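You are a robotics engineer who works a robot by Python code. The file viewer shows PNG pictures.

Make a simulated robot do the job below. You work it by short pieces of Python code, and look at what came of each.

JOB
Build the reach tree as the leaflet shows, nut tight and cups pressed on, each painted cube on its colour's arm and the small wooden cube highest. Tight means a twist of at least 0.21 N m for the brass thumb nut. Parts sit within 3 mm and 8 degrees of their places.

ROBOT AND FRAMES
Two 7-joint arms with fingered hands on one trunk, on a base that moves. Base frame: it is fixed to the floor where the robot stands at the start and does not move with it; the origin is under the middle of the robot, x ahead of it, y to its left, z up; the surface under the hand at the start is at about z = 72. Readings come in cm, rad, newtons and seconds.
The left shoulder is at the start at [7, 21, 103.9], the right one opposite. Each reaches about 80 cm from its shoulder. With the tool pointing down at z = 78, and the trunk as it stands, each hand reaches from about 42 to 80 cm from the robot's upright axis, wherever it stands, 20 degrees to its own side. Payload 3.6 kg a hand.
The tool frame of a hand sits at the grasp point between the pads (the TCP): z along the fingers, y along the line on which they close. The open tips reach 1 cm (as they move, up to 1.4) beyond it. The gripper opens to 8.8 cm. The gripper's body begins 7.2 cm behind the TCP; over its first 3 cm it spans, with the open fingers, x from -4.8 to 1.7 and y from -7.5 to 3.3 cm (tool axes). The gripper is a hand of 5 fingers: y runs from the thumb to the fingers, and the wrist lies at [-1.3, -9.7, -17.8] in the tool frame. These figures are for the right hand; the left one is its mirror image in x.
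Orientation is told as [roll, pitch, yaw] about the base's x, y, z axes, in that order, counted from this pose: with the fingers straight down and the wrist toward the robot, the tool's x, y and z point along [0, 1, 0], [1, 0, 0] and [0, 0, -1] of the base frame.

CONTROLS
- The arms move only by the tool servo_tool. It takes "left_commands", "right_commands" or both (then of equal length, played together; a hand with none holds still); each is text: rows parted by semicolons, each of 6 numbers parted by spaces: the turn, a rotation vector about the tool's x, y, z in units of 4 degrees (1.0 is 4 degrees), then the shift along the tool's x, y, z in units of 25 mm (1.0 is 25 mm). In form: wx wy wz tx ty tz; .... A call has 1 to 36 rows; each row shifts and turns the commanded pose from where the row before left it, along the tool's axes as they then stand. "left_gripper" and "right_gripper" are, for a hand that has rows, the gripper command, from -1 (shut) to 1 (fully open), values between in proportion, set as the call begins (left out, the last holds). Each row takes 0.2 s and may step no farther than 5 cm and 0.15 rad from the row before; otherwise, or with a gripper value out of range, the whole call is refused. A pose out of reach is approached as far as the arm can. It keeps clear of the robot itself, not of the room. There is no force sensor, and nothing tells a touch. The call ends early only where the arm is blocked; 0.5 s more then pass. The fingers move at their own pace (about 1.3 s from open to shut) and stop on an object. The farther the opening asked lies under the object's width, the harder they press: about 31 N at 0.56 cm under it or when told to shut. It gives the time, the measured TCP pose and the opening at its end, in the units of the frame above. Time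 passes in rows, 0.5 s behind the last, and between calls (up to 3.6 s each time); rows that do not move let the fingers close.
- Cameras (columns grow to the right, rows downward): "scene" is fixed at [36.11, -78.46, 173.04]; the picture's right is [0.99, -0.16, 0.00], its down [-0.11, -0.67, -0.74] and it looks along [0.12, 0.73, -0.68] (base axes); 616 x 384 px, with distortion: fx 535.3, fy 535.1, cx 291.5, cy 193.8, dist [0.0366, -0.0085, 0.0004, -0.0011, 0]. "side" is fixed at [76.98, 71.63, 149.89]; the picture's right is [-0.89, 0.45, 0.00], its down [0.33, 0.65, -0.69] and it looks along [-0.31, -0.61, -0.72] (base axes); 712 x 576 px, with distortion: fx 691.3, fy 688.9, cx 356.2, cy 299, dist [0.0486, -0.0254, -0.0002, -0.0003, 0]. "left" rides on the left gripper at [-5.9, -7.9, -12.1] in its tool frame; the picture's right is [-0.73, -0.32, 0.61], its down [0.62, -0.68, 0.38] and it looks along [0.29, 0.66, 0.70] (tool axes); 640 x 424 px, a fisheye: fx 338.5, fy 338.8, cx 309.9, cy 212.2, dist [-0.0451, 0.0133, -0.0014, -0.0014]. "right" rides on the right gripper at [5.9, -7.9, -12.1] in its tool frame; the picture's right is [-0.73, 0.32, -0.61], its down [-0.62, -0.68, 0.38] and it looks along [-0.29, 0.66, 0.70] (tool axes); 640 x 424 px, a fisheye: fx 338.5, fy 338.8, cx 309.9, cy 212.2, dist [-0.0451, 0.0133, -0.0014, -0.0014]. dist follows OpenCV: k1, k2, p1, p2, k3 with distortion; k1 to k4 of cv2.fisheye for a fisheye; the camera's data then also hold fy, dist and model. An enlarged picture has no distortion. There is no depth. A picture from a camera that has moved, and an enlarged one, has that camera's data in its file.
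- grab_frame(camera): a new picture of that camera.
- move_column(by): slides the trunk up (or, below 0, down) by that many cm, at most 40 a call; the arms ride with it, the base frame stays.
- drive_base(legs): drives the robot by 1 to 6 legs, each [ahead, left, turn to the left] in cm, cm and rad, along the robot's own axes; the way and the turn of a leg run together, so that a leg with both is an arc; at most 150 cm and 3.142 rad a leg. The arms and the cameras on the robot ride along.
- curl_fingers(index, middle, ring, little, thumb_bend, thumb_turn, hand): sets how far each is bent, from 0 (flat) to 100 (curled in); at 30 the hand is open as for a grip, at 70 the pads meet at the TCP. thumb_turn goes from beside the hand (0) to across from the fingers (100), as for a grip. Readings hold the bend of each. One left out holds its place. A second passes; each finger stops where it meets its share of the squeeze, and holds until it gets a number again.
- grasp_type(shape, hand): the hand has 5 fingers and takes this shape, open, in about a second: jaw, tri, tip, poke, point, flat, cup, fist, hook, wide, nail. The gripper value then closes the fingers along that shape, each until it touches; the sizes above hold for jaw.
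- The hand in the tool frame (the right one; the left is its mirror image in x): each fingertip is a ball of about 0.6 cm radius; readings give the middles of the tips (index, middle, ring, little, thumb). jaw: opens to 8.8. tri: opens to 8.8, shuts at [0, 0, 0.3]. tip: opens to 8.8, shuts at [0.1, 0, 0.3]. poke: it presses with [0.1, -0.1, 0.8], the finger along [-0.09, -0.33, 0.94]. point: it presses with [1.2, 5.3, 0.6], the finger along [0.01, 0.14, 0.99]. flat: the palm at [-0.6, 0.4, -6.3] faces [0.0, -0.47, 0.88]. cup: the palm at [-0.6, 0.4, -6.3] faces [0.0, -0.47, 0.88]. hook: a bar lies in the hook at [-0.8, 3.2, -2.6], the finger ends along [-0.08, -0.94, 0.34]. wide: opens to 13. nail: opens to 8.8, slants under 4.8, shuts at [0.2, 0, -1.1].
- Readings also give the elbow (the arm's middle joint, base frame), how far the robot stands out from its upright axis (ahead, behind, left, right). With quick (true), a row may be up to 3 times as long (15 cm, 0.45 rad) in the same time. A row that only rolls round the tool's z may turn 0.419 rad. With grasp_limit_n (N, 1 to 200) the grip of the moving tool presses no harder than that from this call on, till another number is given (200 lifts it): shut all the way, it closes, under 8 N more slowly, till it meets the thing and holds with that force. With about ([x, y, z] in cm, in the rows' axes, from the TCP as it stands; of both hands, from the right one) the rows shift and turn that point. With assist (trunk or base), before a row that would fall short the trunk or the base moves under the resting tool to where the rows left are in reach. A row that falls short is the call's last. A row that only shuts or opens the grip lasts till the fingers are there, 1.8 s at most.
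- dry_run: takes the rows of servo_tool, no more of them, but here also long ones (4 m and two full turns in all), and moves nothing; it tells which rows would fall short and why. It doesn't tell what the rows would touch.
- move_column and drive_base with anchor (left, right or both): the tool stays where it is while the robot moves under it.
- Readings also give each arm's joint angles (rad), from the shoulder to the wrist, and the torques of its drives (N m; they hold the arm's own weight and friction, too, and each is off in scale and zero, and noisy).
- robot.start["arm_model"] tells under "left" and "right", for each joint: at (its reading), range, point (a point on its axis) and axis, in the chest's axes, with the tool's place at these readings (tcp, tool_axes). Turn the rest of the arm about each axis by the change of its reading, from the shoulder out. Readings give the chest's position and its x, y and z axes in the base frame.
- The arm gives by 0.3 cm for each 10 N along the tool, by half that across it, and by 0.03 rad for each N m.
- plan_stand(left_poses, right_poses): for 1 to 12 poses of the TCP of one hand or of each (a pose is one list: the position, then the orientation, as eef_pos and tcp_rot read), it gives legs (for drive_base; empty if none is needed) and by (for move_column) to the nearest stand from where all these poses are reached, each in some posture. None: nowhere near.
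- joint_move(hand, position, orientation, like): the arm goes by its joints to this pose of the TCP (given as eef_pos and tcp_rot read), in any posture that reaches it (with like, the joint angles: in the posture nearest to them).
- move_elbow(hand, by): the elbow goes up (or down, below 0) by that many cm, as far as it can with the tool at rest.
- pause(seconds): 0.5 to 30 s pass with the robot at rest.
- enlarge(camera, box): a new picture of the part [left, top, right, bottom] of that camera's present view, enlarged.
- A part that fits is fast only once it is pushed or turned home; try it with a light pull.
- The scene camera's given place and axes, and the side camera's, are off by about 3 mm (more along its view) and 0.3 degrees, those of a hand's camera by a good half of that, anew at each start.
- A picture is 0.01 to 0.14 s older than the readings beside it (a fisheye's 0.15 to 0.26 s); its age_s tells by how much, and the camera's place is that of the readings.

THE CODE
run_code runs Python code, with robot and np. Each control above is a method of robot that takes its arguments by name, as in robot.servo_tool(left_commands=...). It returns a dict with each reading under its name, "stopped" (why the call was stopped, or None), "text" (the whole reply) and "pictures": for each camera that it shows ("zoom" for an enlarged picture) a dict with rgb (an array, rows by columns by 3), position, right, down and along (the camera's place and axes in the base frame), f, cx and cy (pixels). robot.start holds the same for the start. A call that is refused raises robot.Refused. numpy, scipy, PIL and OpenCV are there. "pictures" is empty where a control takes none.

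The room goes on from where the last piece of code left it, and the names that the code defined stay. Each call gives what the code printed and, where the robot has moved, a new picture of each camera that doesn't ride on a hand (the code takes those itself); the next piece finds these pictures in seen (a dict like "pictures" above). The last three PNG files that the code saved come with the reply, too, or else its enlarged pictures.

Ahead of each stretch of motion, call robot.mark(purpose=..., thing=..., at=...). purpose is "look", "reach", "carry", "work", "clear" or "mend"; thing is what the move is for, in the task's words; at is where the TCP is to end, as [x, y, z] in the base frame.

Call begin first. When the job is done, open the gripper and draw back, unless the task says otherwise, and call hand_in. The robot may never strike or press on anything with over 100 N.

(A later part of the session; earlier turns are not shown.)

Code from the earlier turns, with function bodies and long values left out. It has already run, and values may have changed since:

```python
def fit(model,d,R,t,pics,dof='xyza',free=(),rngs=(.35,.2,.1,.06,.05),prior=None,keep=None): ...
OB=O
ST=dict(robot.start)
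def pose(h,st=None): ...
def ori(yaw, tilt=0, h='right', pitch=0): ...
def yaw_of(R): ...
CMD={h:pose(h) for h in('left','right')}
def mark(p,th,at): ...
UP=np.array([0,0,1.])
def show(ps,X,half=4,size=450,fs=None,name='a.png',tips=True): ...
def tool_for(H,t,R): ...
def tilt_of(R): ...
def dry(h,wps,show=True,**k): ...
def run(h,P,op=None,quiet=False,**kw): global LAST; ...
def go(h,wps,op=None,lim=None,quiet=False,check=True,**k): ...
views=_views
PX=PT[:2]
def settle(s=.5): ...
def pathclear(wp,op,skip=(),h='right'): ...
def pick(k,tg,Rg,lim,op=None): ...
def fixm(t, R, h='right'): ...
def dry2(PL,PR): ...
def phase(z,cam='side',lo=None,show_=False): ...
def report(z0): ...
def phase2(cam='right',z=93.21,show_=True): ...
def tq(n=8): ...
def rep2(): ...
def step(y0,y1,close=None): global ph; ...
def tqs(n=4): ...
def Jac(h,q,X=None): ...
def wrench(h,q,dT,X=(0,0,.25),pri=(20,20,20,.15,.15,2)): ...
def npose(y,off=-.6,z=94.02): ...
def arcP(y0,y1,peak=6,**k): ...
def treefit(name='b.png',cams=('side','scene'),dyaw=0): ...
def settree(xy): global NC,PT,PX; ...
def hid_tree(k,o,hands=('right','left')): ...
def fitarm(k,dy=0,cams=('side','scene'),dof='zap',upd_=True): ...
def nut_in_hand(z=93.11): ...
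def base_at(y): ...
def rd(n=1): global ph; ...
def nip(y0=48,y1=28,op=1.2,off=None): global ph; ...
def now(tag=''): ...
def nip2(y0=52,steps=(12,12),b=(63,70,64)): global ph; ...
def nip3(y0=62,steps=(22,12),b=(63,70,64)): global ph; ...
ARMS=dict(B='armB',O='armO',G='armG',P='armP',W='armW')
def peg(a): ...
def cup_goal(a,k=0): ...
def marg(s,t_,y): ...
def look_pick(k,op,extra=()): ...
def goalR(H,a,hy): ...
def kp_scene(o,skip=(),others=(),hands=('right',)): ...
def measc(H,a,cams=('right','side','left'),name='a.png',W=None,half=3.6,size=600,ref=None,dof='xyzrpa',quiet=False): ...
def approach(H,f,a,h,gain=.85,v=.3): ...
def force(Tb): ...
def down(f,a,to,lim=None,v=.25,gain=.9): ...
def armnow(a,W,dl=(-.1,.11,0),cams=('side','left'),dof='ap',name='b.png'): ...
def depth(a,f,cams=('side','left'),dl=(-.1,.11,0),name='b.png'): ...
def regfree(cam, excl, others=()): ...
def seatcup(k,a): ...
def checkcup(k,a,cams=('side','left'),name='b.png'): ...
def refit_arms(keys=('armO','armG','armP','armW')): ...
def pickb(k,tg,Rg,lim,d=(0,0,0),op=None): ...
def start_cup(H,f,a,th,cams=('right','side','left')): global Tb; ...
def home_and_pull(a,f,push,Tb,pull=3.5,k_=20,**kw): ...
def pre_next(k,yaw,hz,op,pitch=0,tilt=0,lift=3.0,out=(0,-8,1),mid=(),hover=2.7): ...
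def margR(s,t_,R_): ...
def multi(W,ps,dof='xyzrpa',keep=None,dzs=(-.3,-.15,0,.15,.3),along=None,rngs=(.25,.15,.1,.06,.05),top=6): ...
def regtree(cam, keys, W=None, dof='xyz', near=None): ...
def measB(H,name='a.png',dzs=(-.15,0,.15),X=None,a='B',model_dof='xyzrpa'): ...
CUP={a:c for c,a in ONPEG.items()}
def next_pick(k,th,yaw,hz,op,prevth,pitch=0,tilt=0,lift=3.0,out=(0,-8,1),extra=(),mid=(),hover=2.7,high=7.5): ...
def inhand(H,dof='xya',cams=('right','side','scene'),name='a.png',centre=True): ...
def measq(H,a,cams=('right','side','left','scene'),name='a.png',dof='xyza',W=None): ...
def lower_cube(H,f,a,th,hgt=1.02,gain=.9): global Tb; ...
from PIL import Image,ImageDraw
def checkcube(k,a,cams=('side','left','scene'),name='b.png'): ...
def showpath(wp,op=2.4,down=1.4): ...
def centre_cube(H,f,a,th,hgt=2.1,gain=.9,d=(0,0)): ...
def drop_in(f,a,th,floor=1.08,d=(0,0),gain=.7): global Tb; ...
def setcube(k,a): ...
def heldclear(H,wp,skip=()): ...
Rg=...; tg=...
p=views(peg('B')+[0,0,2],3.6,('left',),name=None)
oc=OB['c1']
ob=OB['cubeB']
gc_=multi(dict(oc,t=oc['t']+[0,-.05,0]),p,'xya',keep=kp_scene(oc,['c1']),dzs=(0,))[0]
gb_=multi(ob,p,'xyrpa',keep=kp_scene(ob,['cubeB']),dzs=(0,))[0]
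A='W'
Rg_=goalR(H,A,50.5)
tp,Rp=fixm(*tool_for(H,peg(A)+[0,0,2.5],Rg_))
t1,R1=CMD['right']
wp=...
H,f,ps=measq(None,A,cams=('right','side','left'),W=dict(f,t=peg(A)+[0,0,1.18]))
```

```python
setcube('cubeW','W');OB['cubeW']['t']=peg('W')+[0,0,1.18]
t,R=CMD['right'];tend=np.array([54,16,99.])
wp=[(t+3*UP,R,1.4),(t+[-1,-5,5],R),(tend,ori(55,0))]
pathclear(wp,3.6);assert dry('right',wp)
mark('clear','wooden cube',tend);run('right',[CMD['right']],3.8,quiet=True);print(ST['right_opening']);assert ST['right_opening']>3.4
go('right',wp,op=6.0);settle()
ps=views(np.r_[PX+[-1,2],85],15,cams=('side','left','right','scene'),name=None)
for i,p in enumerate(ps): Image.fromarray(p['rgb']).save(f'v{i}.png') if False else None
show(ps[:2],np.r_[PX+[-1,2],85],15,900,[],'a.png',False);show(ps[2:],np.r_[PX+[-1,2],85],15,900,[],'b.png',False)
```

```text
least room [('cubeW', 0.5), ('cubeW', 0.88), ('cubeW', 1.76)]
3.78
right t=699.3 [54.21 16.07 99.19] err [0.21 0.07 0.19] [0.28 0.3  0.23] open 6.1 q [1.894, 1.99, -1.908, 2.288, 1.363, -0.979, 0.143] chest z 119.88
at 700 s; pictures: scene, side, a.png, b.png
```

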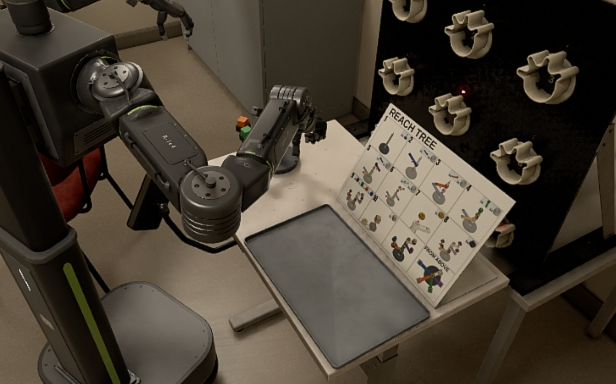

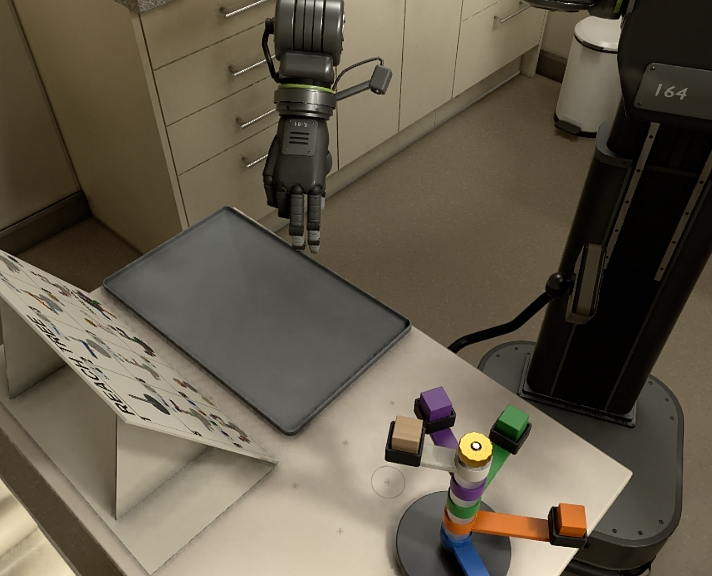

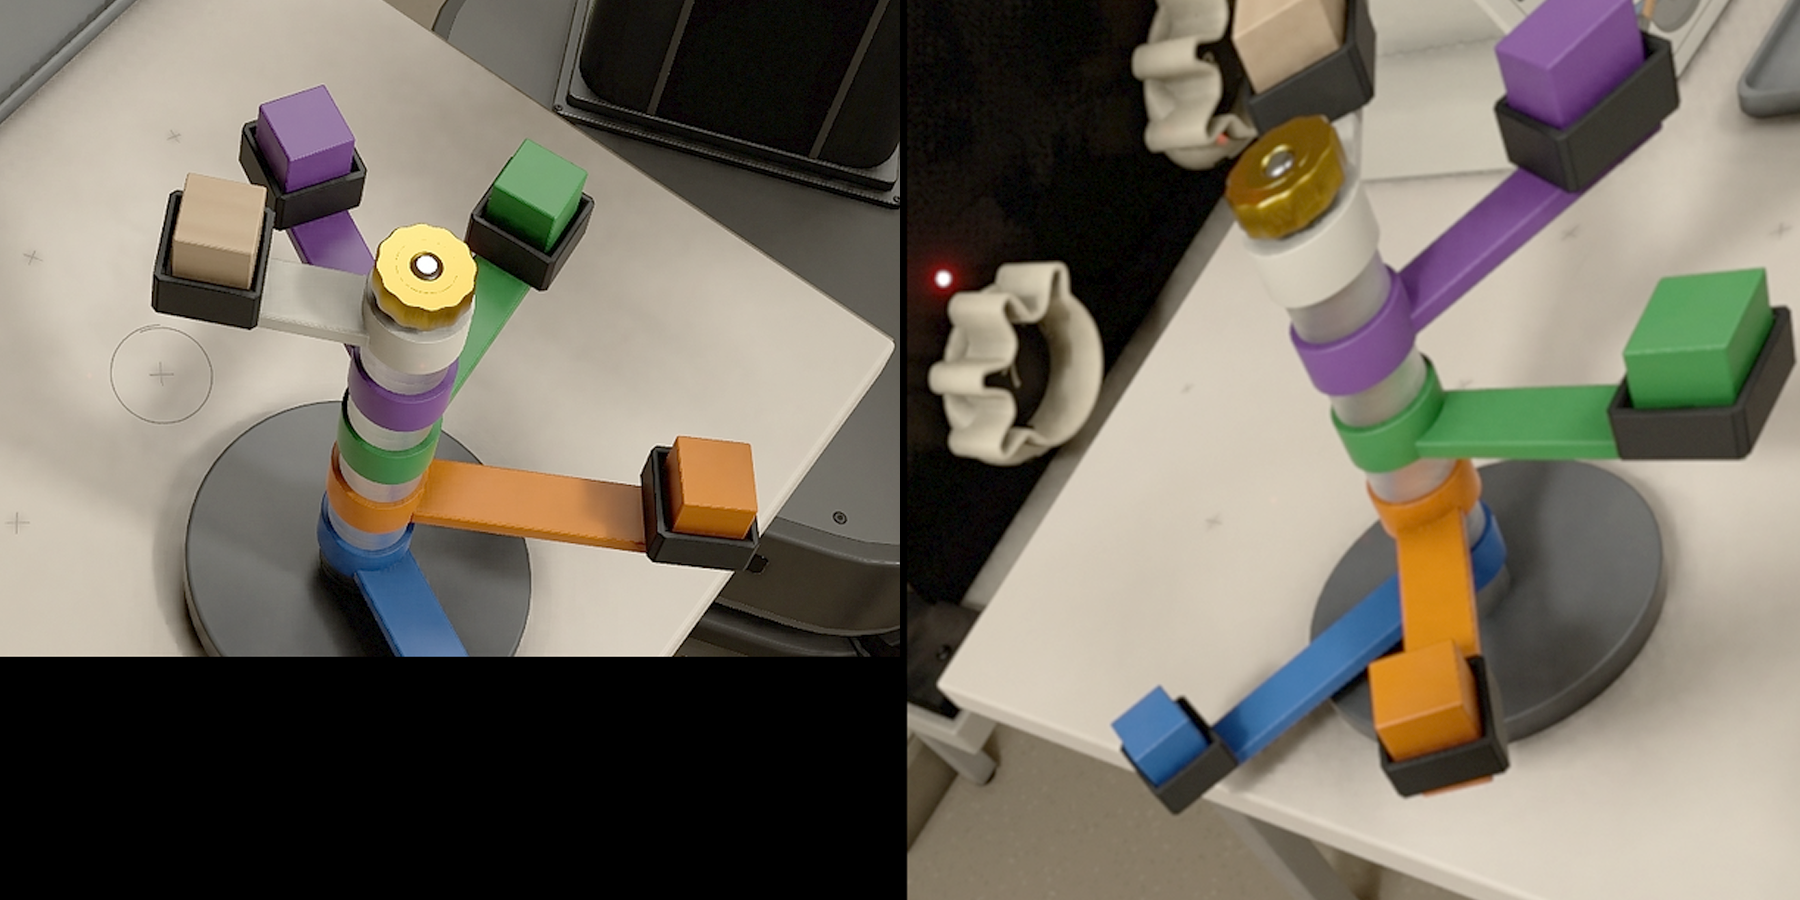

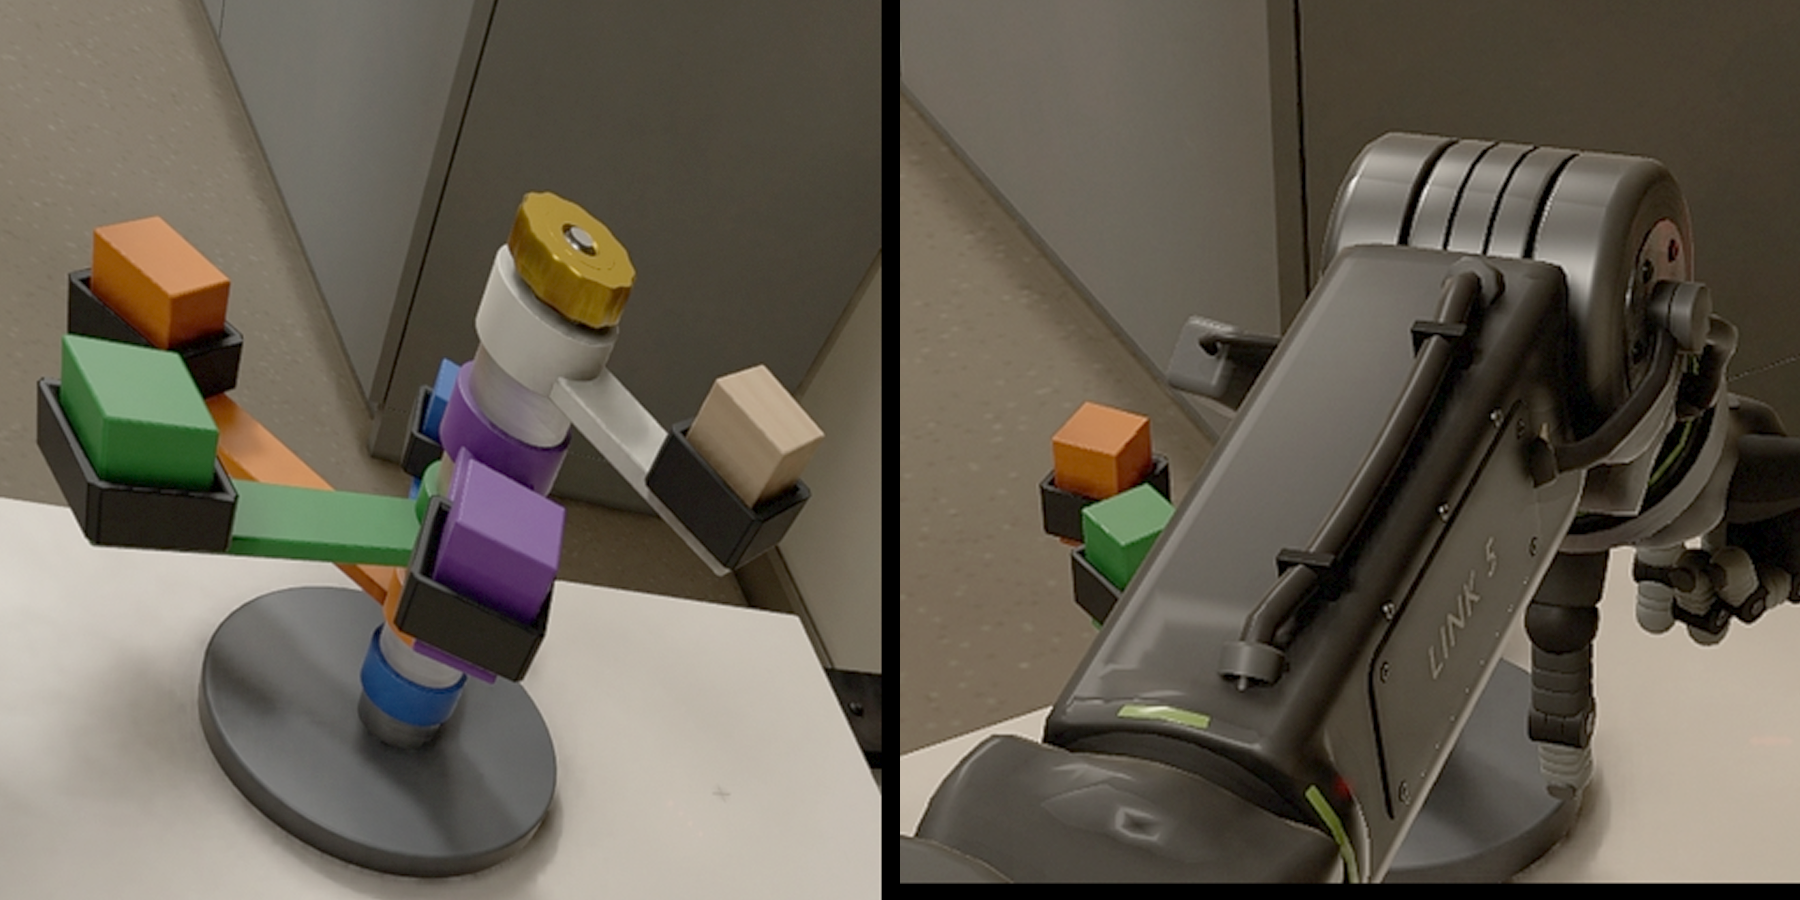

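```python
refit_arms()
treefit(name=None,cams=('side',))
for k,a in (('cubeP','P'),('cubeG','G'),('cubeO','O'),('cubeW','W')):
    oc=OB[CUP[a]];ob=OB[k];p=views(peg(a)+[0,0,2],3.6,('side',),name=None)
    gc_=multi(oc,p,'xya',keep=kp_scene(oc,[CUP[a]]),dzs=(0,))[0];gb_=multi(dict(ob,t=peg(a)+[0,0,1.18]),p,'xyrpa',keep=kp_scene(ob,[k]),dzs=(0,))[0]
    ya=yaw_of(OB[ARMS[a]]['R']);w=lambda d:round((d+45)%90-45,1)
    print(k,'cup off peg',(gc_['t']-peg(a))[:2].round(2),'yaw',w(gc_['yaw']-ya),'| cube off cup',(gb_['t']-gc_['t'])[:2].round(2),'yaw',w(gb_['yaw']-gc_['yaw']),'tilt',tilt_of(gb_['R']),round(gb_['mad'],3))
print('arm directions',[round(yaw_of(OB[ARMS[a]]['R'])%360,1) for a in 'BOGPW'])
o=OB['nut'];p=views(o['t']+[0,0,.6],3,('side',),name=None);g=fit(o['model'],o['d'],o['R'],o['t'],p,'z',keep=kp_scene(o,['nut']));print('nut',(g['t']-o['t']).round(2),round(g['mad'],3))
r=robot.enlarge(camera='scene',box=[380,215,490,310]);Image.fromarray(r['pictures']['zoom']['rgb']).save('a.png')
print(ST['left_opening'],ST['right_opening'],pose('left')[0],pose('right')[0])
```

```text
armO 144.95 [-0.01 -0.02] 0.005 [163]; armG -154.59 [ 0.   -0.03] 0.007 [141]; armP -96.69 [ 0.04 -0.  ] 0.007 [117]; armW -39.19 [0.02 0.02] 0.005 [137]; 
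base moved [ 0. -0.  0.] 0.008 [78]
cubeP cup off peg [-0.   -0.01] yaw -1.0 | cube off cup [0.07 0.07] yaw 1.4 tilt [-0.12 -0.25] 0.003
cubeG cup off peg [-0.03 -0.03] yaw 0.7 | cube off cup [-0.11 -0.13] yaw 0.0 tilt [1.91 0.62] 0.003
cubeO cup off peg [-0.01  0.01] yaw 1.5 | cube off cup [-0.02  0.04] yaw 0.5 tilt [-0.14 -0.09] 0.005
cubeW cup off peg [-0.05 -0.06] yaw -0.1 | cube off cup [-0.09  0.04] yaw -0.2 tilt [1.32 1.9 ] 0.003
arm directions [85.8, 144.9, 205.4, 263.3, 320.8]
nut [0. 0. 0.] 0.015
4.48 6.1 [ 26.75  65.73 104.26] [54.22 16.06 99.2 ]
at 700 s; pictures: a.png
```

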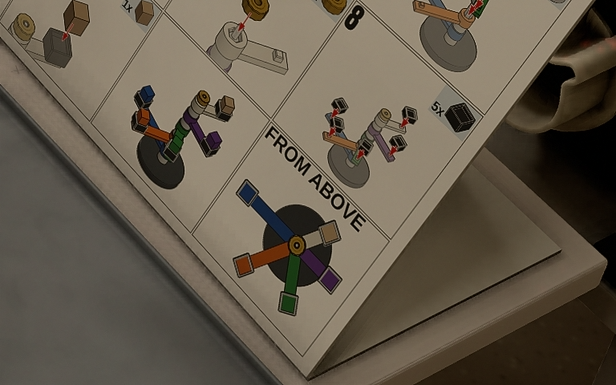

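Request:
hand_in()

```text
Handed in.
```

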